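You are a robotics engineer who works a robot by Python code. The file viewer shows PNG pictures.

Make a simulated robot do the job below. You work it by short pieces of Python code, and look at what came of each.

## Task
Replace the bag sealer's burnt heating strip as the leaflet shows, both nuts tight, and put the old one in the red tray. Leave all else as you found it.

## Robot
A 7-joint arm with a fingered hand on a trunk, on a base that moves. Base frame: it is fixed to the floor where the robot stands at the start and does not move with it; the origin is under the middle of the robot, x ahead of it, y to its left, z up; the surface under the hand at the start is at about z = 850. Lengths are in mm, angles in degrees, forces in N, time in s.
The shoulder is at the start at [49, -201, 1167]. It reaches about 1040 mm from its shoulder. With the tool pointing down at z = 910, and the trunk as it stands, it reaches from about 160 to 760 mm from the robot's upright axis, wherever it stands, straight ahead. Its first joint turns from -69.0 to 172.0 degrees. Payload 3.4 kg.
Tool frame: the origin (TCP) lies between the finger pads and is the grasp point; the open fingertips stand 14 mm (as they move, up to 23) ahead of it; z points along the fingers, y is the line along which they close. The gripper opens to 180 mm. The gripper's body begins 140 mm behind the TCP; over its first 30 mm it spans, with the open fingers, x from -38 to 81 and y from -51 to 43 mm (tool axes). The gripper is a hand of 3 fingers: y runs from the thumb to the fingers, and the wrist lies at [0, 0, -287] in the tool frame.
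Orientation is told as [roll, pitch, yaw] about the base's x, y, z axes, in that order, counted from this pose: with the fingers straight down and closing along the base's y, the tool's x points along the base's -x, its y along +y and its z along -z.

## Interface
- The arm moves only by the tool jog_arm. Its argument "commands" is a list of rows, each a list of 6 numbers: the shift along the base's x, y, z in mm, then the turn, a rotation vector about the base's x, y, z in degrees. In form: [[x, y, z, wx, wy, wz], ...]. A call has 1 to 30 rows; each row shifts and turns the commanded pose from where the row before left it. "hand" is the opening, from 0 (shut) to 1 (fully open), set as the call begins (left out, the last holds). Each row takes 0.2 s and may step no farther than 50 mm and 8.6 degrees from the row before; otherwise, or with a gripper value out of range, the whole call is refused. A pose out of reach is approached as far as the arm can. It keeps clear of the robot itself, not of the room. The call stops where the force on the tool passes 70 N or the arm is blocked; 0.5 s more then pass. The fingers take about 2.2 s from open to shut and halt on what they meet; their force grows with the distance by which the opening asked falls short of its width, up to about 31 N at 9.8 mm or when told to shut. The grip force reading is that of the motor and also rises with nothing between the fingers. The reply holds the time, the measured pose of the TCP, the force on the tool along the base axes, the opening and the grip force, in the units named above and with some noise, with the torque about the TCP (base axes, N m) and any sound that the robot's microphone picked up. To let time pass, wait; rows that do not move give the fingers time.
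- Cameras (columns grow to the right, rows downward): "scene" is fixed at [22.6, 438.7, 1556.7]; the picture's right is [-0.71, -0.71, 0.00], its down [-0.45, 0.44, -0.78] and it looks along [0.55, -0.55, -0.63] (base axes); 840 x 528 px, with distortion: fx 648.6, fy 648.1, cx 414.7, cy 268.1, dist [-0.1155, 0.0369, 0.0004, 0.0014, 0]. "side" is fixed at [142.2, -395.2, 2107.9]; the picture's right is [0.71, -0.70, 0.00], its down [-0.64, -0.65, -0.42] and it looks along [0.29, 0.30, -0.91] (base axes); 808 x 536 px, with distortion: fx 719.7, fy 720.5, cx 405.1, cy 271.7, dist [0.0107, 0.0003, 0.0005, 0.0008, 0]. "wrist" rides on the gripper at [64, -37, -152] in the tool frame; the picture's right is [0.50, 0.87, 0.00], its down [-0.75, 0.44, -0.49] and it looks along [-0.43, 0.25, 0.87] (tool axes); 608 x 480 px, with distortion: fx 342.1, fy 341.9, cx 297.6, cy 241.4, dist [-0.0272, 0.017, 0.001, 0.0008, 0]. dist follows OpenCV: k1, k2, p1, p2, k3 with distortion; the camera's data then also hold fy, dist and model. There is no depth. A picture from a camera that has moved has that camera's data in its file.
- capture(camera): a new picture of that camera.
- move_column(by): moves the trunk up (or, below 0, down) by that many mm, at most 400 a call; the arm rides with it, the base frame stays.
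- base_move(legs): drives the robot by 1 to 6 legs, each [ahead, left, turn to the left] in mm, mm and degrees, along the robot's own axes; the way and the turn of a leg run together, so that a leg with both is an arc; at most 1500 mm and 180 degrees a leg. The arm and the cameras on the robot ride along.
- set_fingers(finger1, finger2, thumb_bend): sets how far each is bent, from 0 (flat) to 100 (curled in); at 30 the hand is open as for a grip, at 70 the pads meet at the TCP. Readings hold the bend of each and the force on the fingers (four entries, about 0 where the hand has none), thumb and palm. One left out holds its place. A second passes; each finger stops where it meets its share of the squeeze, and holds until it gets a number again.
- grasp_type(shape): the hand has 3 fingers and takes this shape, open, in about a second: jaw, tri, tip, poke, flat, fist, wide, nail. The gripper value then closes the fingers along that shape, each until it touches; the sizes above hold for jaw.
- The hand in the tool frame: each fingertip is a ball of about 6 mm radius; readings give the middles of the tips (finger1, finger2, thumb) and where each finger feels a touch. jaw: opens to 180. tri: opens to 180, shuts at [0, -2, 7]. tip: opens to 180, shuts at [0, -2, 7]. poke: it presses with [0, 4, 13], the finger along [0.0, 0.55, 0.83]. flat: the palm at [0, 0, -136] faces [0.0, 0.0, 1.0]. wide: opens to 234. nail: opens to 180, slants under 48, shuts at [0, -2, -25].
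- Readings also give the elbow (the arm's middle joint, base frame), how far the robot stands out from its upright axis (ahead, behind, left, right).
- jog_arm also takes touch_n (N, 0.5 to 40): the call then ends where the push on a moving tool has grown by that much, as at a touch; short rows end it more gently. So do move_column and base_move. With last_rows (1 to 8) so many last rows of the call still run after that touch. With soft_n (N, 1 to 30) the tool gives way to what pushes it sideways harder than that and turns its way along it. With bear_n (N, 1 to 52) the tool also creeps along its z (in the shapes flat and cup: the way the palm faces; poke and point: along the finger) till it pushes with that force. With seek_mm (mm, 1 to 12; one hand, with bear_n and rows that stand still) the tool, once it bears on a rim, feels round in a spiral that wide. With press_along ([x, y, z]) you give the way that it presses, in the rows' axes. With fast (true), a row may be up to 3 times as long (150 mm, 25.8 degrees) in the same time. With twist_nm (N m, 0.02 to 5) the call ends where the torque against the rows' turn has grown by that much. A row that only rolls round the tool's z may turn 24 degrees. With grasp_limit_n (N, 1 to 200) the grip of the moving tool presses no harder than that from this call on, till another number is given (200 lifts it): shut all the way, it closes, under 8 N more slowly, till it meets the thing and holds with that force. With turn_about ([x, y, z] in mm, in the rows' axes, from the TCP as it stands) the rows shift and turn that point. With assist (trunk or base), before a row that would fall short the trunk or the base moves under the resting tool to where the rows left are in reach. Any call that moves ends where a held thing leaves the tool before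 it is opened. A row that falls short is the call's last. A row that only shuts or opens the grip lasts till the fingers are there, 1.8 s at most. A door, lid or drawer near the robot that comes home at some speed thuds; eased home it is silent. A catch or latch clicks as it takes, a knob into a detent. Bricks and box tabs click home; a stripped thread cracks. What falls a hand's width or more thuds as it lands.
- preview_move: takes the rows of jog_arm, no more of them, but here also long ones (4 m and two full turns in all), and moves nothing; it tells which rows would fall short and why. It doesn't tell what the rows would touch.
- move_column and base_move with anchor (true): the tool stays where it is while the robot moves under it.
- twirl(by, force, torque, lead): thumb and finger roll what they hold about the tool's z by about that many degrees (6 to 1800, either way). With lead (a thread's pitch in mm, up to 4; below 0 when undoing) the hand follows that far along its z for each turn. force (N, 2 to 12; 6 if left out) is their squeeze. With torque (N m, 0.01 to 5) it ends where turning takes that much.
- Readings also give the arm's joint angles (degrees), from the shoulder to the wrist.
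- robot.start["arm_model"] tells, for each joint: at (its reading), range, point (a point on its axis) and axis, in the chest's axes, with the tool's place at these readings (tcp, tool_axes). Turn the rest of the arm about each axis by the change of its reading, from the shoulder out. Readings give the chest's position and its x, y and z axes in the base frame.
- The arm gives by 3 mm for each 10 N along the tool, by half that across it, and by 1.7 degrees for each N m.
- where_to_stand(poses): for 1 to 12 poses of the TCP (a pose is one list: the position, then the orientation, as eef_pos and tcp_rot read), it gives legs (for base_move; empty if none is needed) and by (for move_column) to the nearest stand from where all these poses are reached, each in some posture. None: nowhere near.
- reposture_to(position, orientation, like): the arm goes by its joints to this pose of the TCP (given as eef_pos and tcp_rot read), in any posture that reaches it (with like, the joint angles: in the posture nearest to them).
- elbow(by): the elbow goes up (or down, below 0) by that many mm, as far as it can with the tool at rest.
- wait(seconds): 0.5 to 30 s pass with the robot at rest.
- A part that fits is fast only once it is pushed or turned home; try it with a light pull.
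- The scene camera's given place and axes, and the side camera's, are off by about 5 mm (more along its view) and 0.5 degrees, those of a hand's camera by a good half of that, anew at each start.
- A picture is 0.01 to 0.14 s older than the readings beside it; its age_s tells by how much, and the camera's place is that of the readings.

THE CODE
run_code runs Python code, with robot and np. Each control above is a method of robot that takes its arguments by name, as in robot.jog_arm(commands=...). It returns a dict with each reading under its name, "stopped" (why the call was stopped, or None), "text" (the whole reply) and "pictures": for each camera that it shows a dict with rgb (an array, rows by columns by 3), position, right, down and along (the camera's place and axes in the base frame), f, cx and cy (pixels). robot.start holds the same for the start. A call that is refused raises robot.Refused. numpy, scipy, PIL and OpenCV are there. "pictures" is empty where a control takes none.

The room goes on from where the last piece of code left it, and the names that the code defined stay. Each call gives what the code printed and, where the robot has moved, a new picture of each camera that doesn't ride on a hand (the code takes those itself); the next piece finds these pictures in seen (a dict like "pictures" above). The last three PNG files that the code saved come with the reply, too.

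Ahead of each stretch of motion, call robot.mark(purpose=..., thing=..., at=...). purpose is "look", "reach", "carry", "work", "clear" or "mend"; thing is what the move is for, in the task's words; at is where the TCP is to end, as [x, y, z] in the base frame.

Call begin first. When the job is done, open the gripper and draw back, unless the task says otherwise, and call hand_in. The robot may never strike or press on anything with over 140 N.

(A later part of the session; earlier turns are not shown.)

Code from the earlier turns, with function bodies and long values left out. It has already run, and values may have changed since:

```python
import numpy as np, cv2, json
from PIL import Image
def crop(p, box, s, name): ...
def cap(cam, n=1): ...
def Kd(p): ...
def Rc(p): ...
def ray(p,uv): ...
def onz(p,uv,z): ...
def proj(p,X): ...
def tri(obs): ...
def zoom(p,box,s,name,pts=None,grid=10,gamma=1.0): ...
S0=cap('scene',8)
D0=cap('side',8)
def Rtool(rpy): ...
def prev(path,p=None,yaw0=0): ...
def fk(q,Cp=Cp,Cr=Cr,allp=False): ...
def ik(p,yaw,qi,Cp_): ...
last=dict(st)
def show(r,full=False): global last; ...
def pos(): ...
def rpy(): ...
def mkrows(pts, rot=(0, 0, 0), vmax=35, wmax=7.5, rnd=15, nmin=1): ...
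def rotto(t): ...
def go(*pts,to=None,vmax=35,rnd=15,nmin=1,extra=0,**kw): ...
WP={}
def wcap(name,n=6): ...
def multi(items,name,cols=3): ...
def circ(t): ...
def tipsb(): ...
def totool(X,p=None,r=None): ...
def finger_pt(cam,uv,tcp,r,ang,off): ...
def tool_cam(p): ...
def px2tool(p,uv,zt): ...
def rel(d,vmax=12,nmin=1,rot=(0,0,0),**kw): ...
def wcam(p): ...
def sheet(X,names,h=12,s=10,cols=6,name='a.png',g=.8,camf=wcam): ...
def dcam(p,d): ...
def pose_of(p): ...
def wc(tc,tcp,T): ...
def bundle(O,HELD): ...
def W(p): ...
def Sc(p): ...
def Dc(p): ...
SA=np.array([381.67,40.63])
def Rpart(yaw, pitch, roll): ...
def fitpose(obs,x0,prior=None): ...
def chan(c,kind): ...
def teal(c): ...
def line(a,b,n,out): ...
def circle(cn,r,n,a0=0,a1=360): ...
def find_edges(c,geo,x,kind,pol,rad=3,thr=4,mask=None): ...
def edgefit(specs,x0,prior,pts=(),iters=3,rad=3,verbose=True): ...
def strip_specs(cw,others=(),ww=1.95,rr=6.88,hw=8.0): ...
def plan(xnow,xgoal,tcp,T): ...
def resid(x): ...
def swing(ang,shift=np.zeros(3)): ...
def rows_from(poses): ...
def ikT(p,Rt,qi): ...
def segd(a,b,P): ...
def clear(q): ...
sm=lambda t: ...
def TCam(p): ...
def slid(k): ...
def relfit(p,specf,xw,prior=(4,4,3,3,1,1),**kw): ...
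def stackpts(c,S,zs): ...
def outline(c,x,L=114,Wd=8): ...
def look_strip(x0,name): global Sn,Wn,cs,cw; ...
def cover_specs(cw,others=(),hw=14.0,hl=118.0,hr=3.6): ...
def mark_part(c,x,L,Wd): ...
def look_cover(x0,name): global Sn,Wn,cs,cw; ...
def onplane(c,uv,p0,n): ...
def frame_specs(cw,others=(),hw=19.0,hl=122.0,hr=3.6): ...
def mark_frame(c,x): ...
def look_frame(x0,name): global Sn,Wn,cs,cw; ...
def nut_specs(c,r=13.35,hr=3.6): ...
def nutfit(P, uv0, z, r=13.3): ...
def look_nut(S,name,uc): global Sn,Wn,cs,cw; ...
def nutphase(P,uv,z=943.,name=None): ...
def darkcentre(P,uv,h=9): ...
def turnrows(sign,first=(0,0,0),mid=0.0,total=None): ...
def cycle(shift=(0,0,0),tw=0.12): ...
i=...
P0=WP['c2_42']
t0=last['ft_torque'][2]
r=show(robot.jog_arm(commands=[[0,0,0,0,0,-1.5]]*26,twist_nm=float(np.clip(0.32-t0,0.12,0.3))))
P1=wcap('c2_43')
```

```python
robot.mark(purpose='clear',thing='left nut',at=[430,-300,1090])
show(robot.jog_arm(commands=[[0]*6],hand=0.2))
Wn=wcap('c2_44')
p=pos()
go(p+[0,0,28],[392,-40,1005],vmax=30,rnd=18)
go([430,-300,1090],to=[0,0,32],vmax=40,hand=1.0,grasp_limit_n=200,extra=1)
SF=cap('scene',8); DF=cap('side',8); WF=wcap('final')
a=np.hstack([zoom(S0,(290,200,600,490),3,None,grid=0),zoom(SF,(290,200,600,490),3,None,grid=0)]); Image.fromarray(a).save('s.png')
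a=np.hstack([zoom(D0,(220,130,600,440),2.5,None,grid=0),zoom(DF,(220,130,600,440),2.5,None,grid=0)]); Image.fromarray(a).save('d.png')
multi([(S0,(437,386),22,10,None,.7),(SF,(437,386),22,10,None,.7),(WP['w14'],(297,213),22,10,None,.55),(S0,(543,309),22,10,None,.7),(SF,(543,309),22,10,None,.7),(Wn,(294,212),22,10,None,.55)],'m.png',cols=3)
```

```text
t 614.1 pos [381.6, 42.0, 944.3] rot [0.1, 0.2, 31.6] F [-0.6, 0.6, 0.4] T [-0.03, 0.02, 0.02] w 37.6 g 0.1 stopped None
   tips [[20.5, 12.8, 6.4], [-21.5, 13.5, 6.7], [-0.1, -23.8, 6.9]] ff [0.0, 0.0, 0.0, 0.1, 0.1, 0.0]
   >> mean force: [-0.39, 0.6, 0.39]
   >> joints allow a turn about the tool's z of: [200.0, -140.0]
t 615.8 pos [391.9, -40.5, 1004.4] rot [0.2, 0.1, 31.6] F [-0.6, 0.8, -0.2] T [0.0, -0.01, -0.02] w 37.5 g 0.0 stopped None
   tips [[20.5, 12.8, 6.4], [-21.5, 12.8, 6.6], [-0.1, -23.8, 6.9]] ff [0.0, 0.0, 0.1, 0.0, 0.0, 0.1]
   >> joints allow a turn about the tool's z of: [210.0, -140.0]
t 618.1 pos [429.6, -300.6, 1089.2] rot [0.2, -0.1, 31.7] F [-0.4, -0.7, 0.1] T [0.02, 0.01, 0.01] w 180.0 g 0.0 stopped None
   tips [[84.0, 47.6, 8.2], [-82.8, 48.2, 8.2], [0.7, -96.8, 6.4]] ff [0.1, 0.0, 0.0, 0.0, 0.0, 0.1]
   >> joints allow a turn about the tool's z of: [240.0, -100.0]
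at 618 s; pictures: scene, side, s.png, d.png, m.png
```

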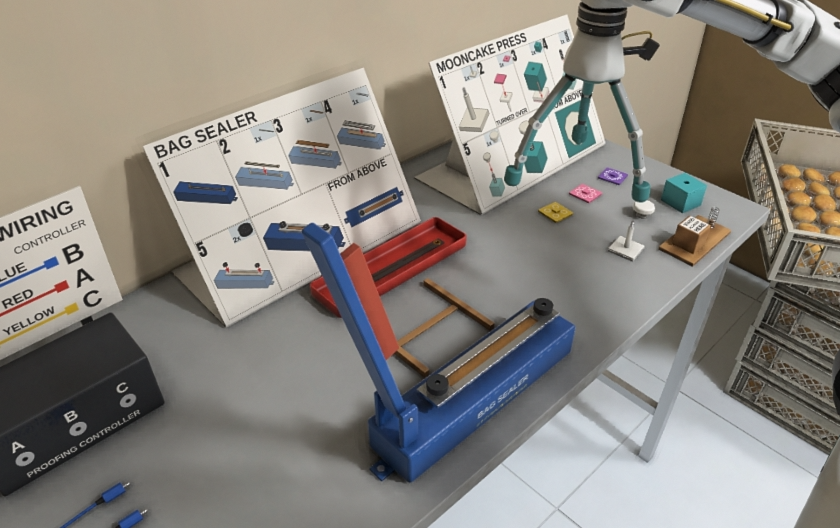

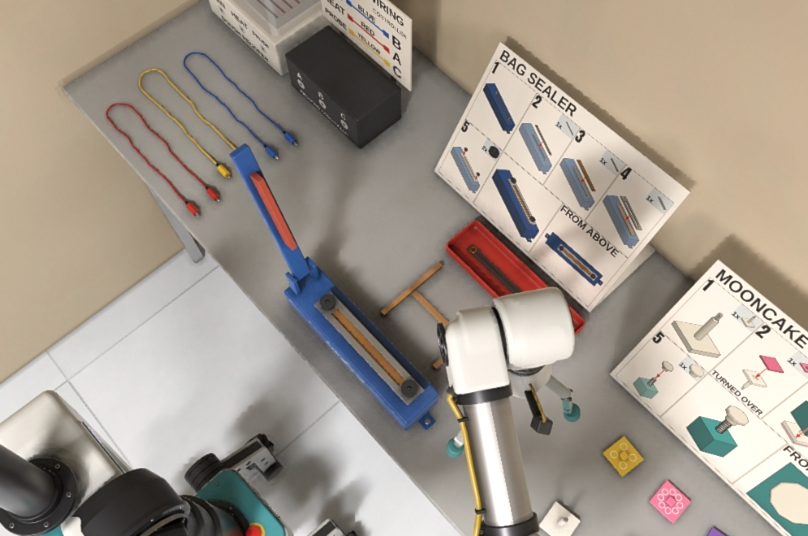

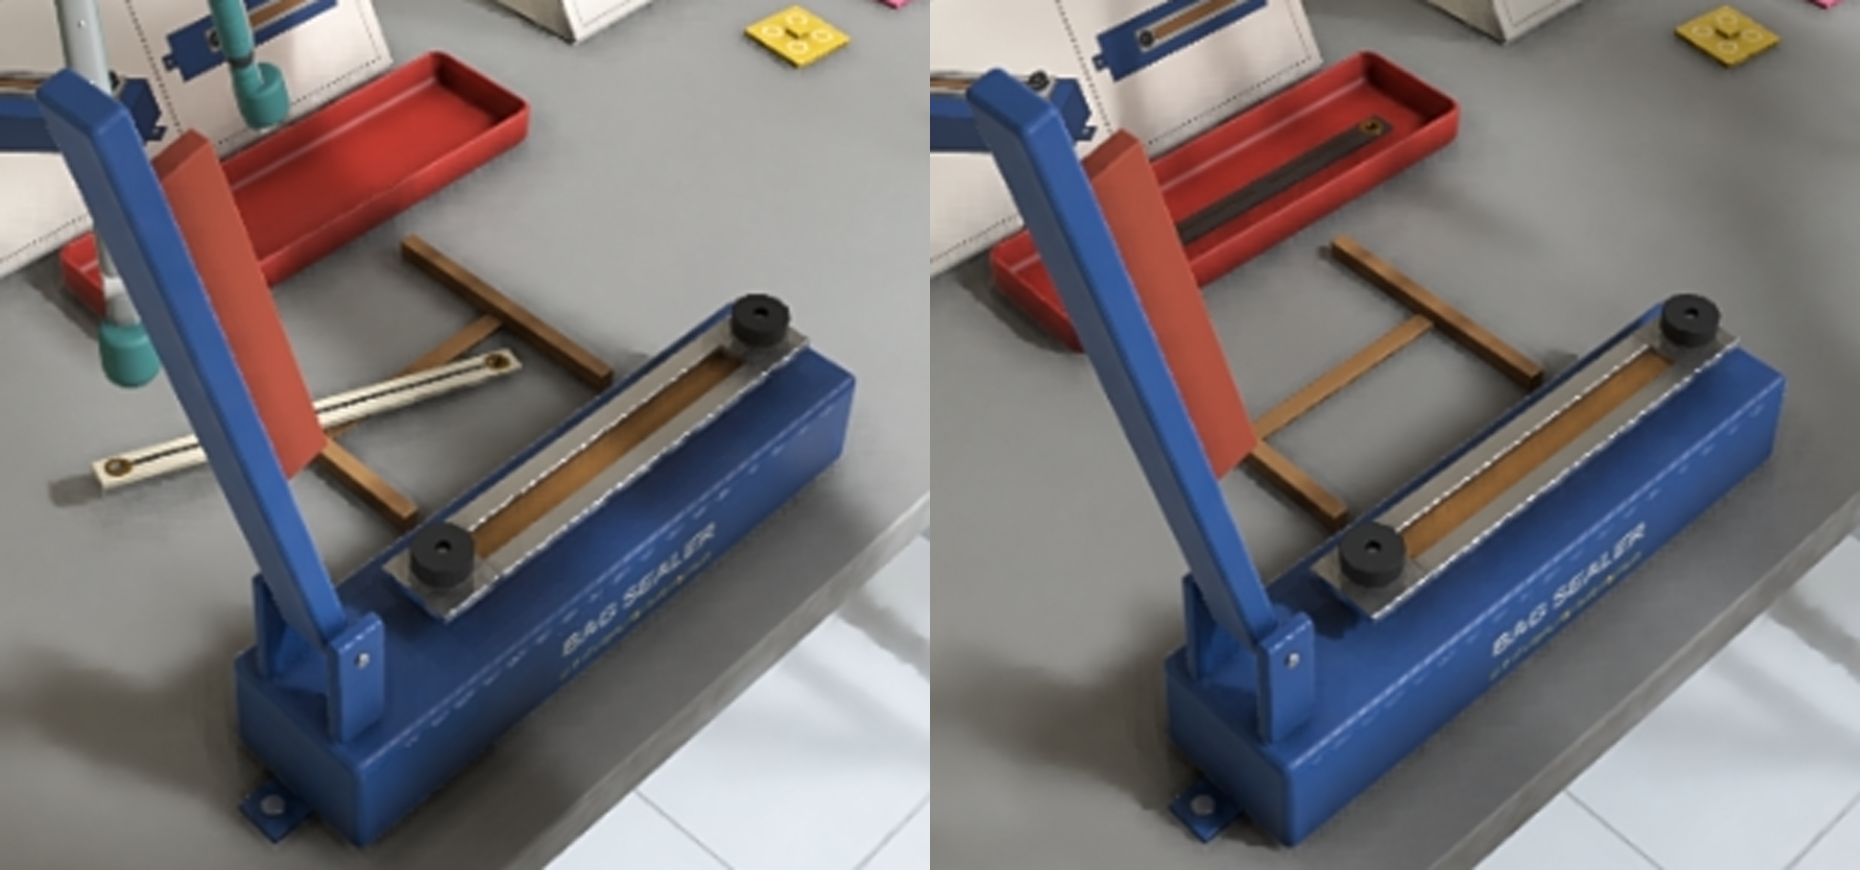

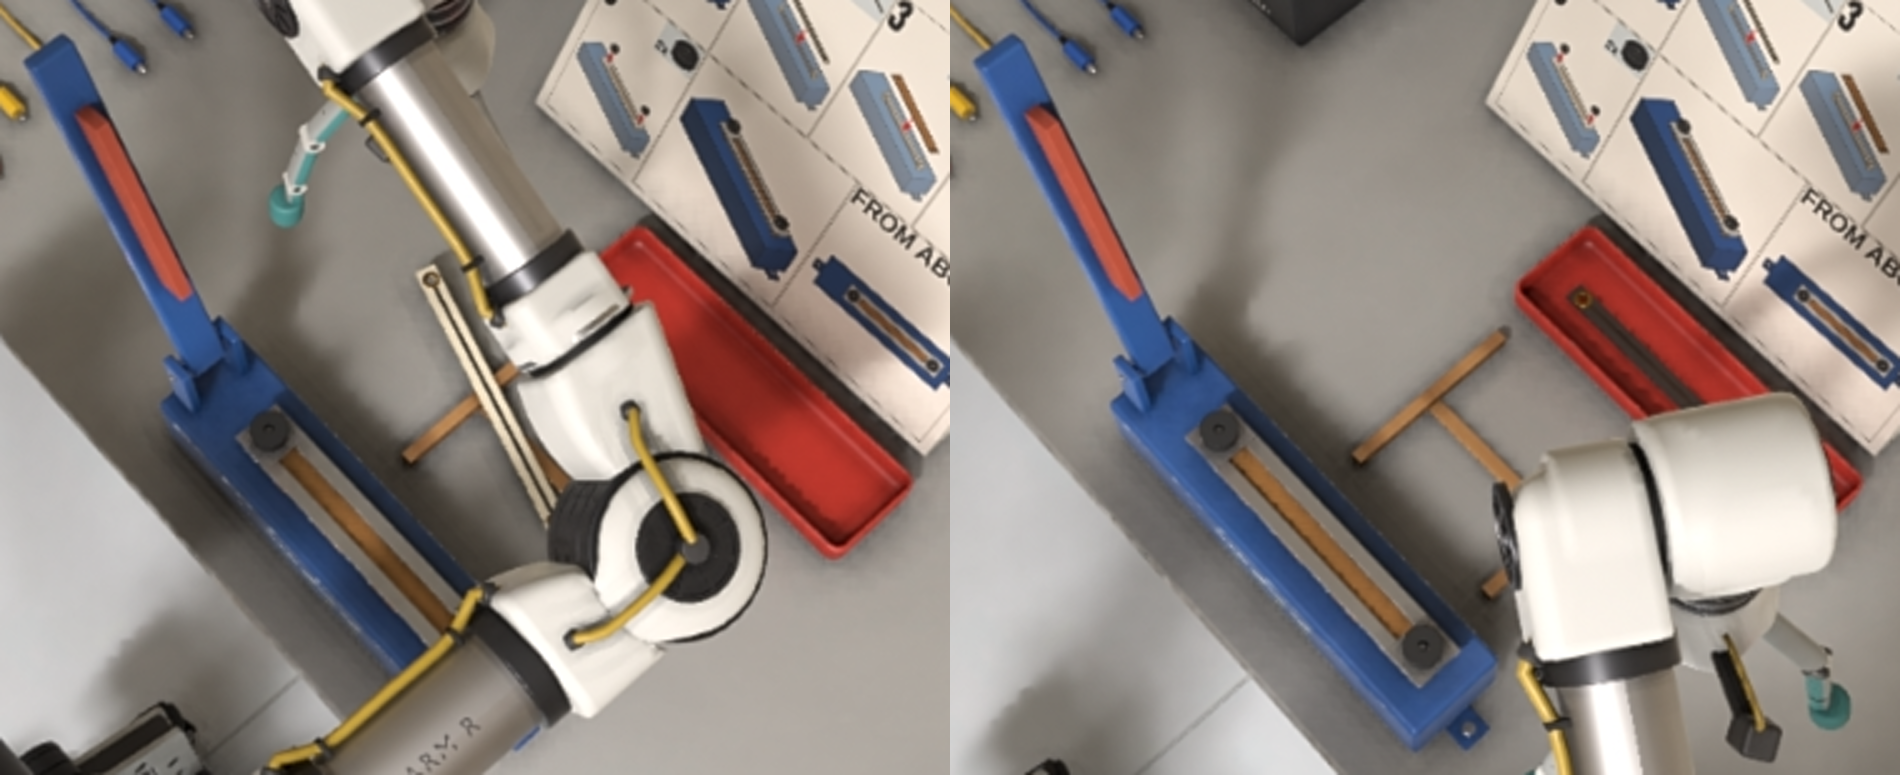

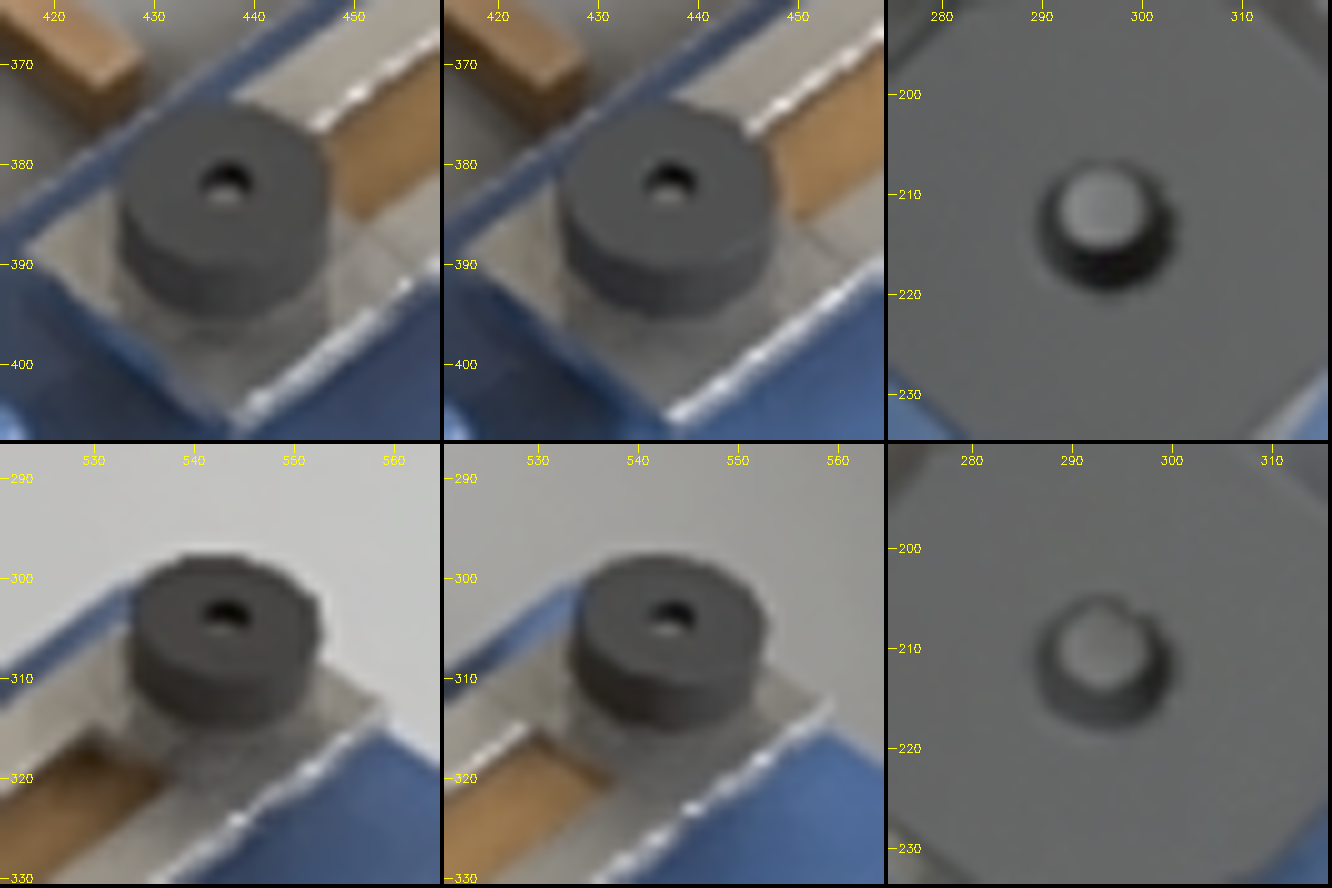

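```python
Image.fromarray(np.vstack([S0['rgb'],SF['rgb']])).save('s.png')
Image.fromarray(np.vstack([D0['rgb'],DF['rgb']])).save('d.png')
zoom(SF,(140,60,425,330),4,'m.png',grid=0)
```

```text
at 618 s; pictures: s.png, d.png, m.png
```

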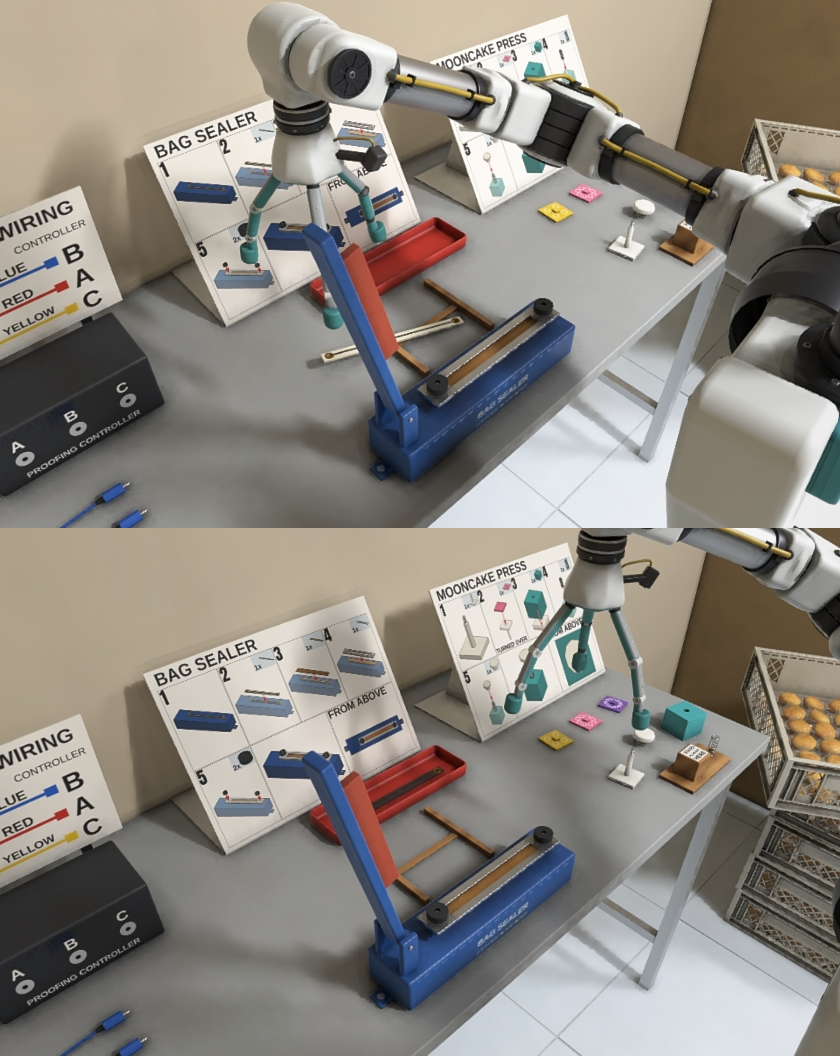

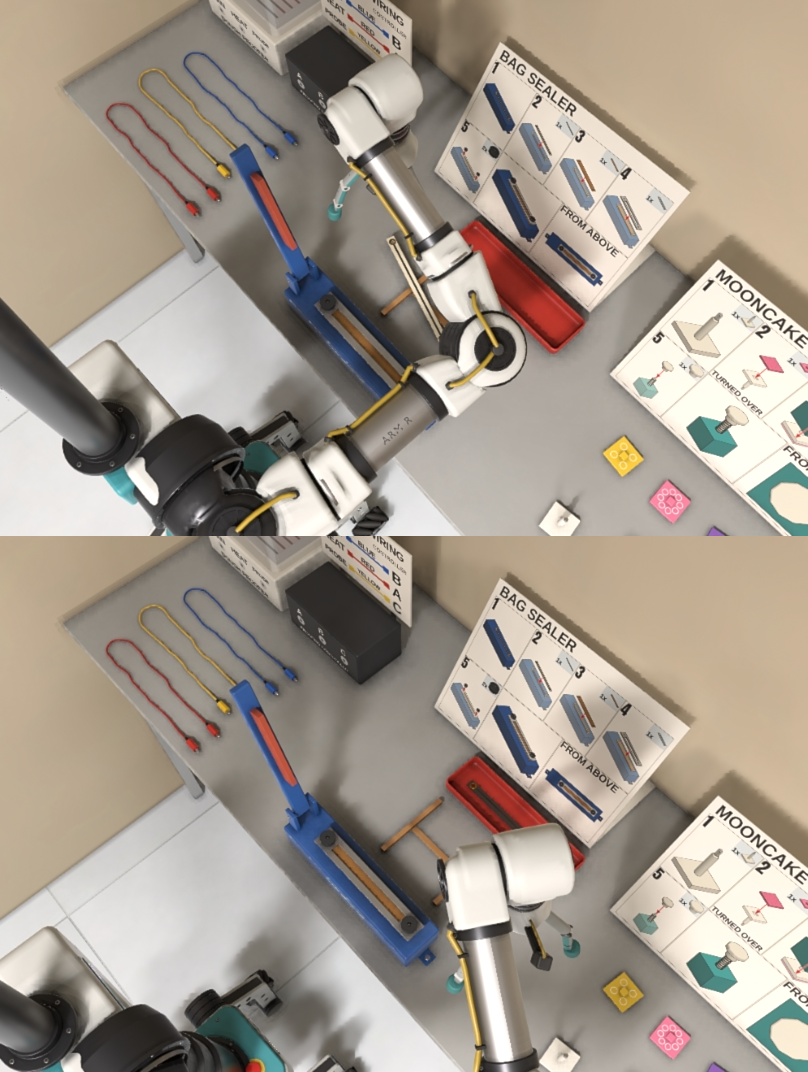

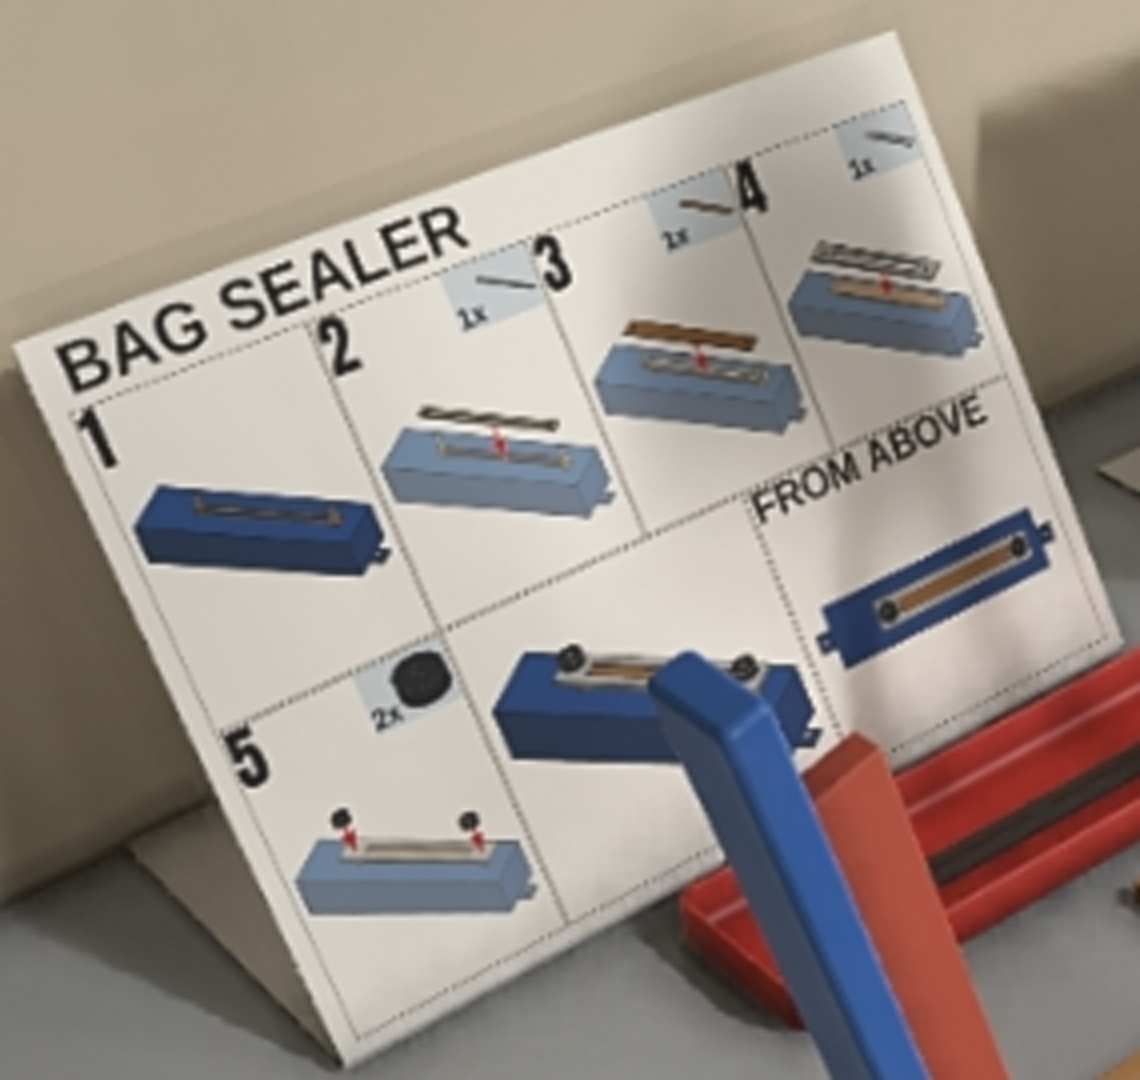

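Request:
hand_in()

```text
Handed in.
```

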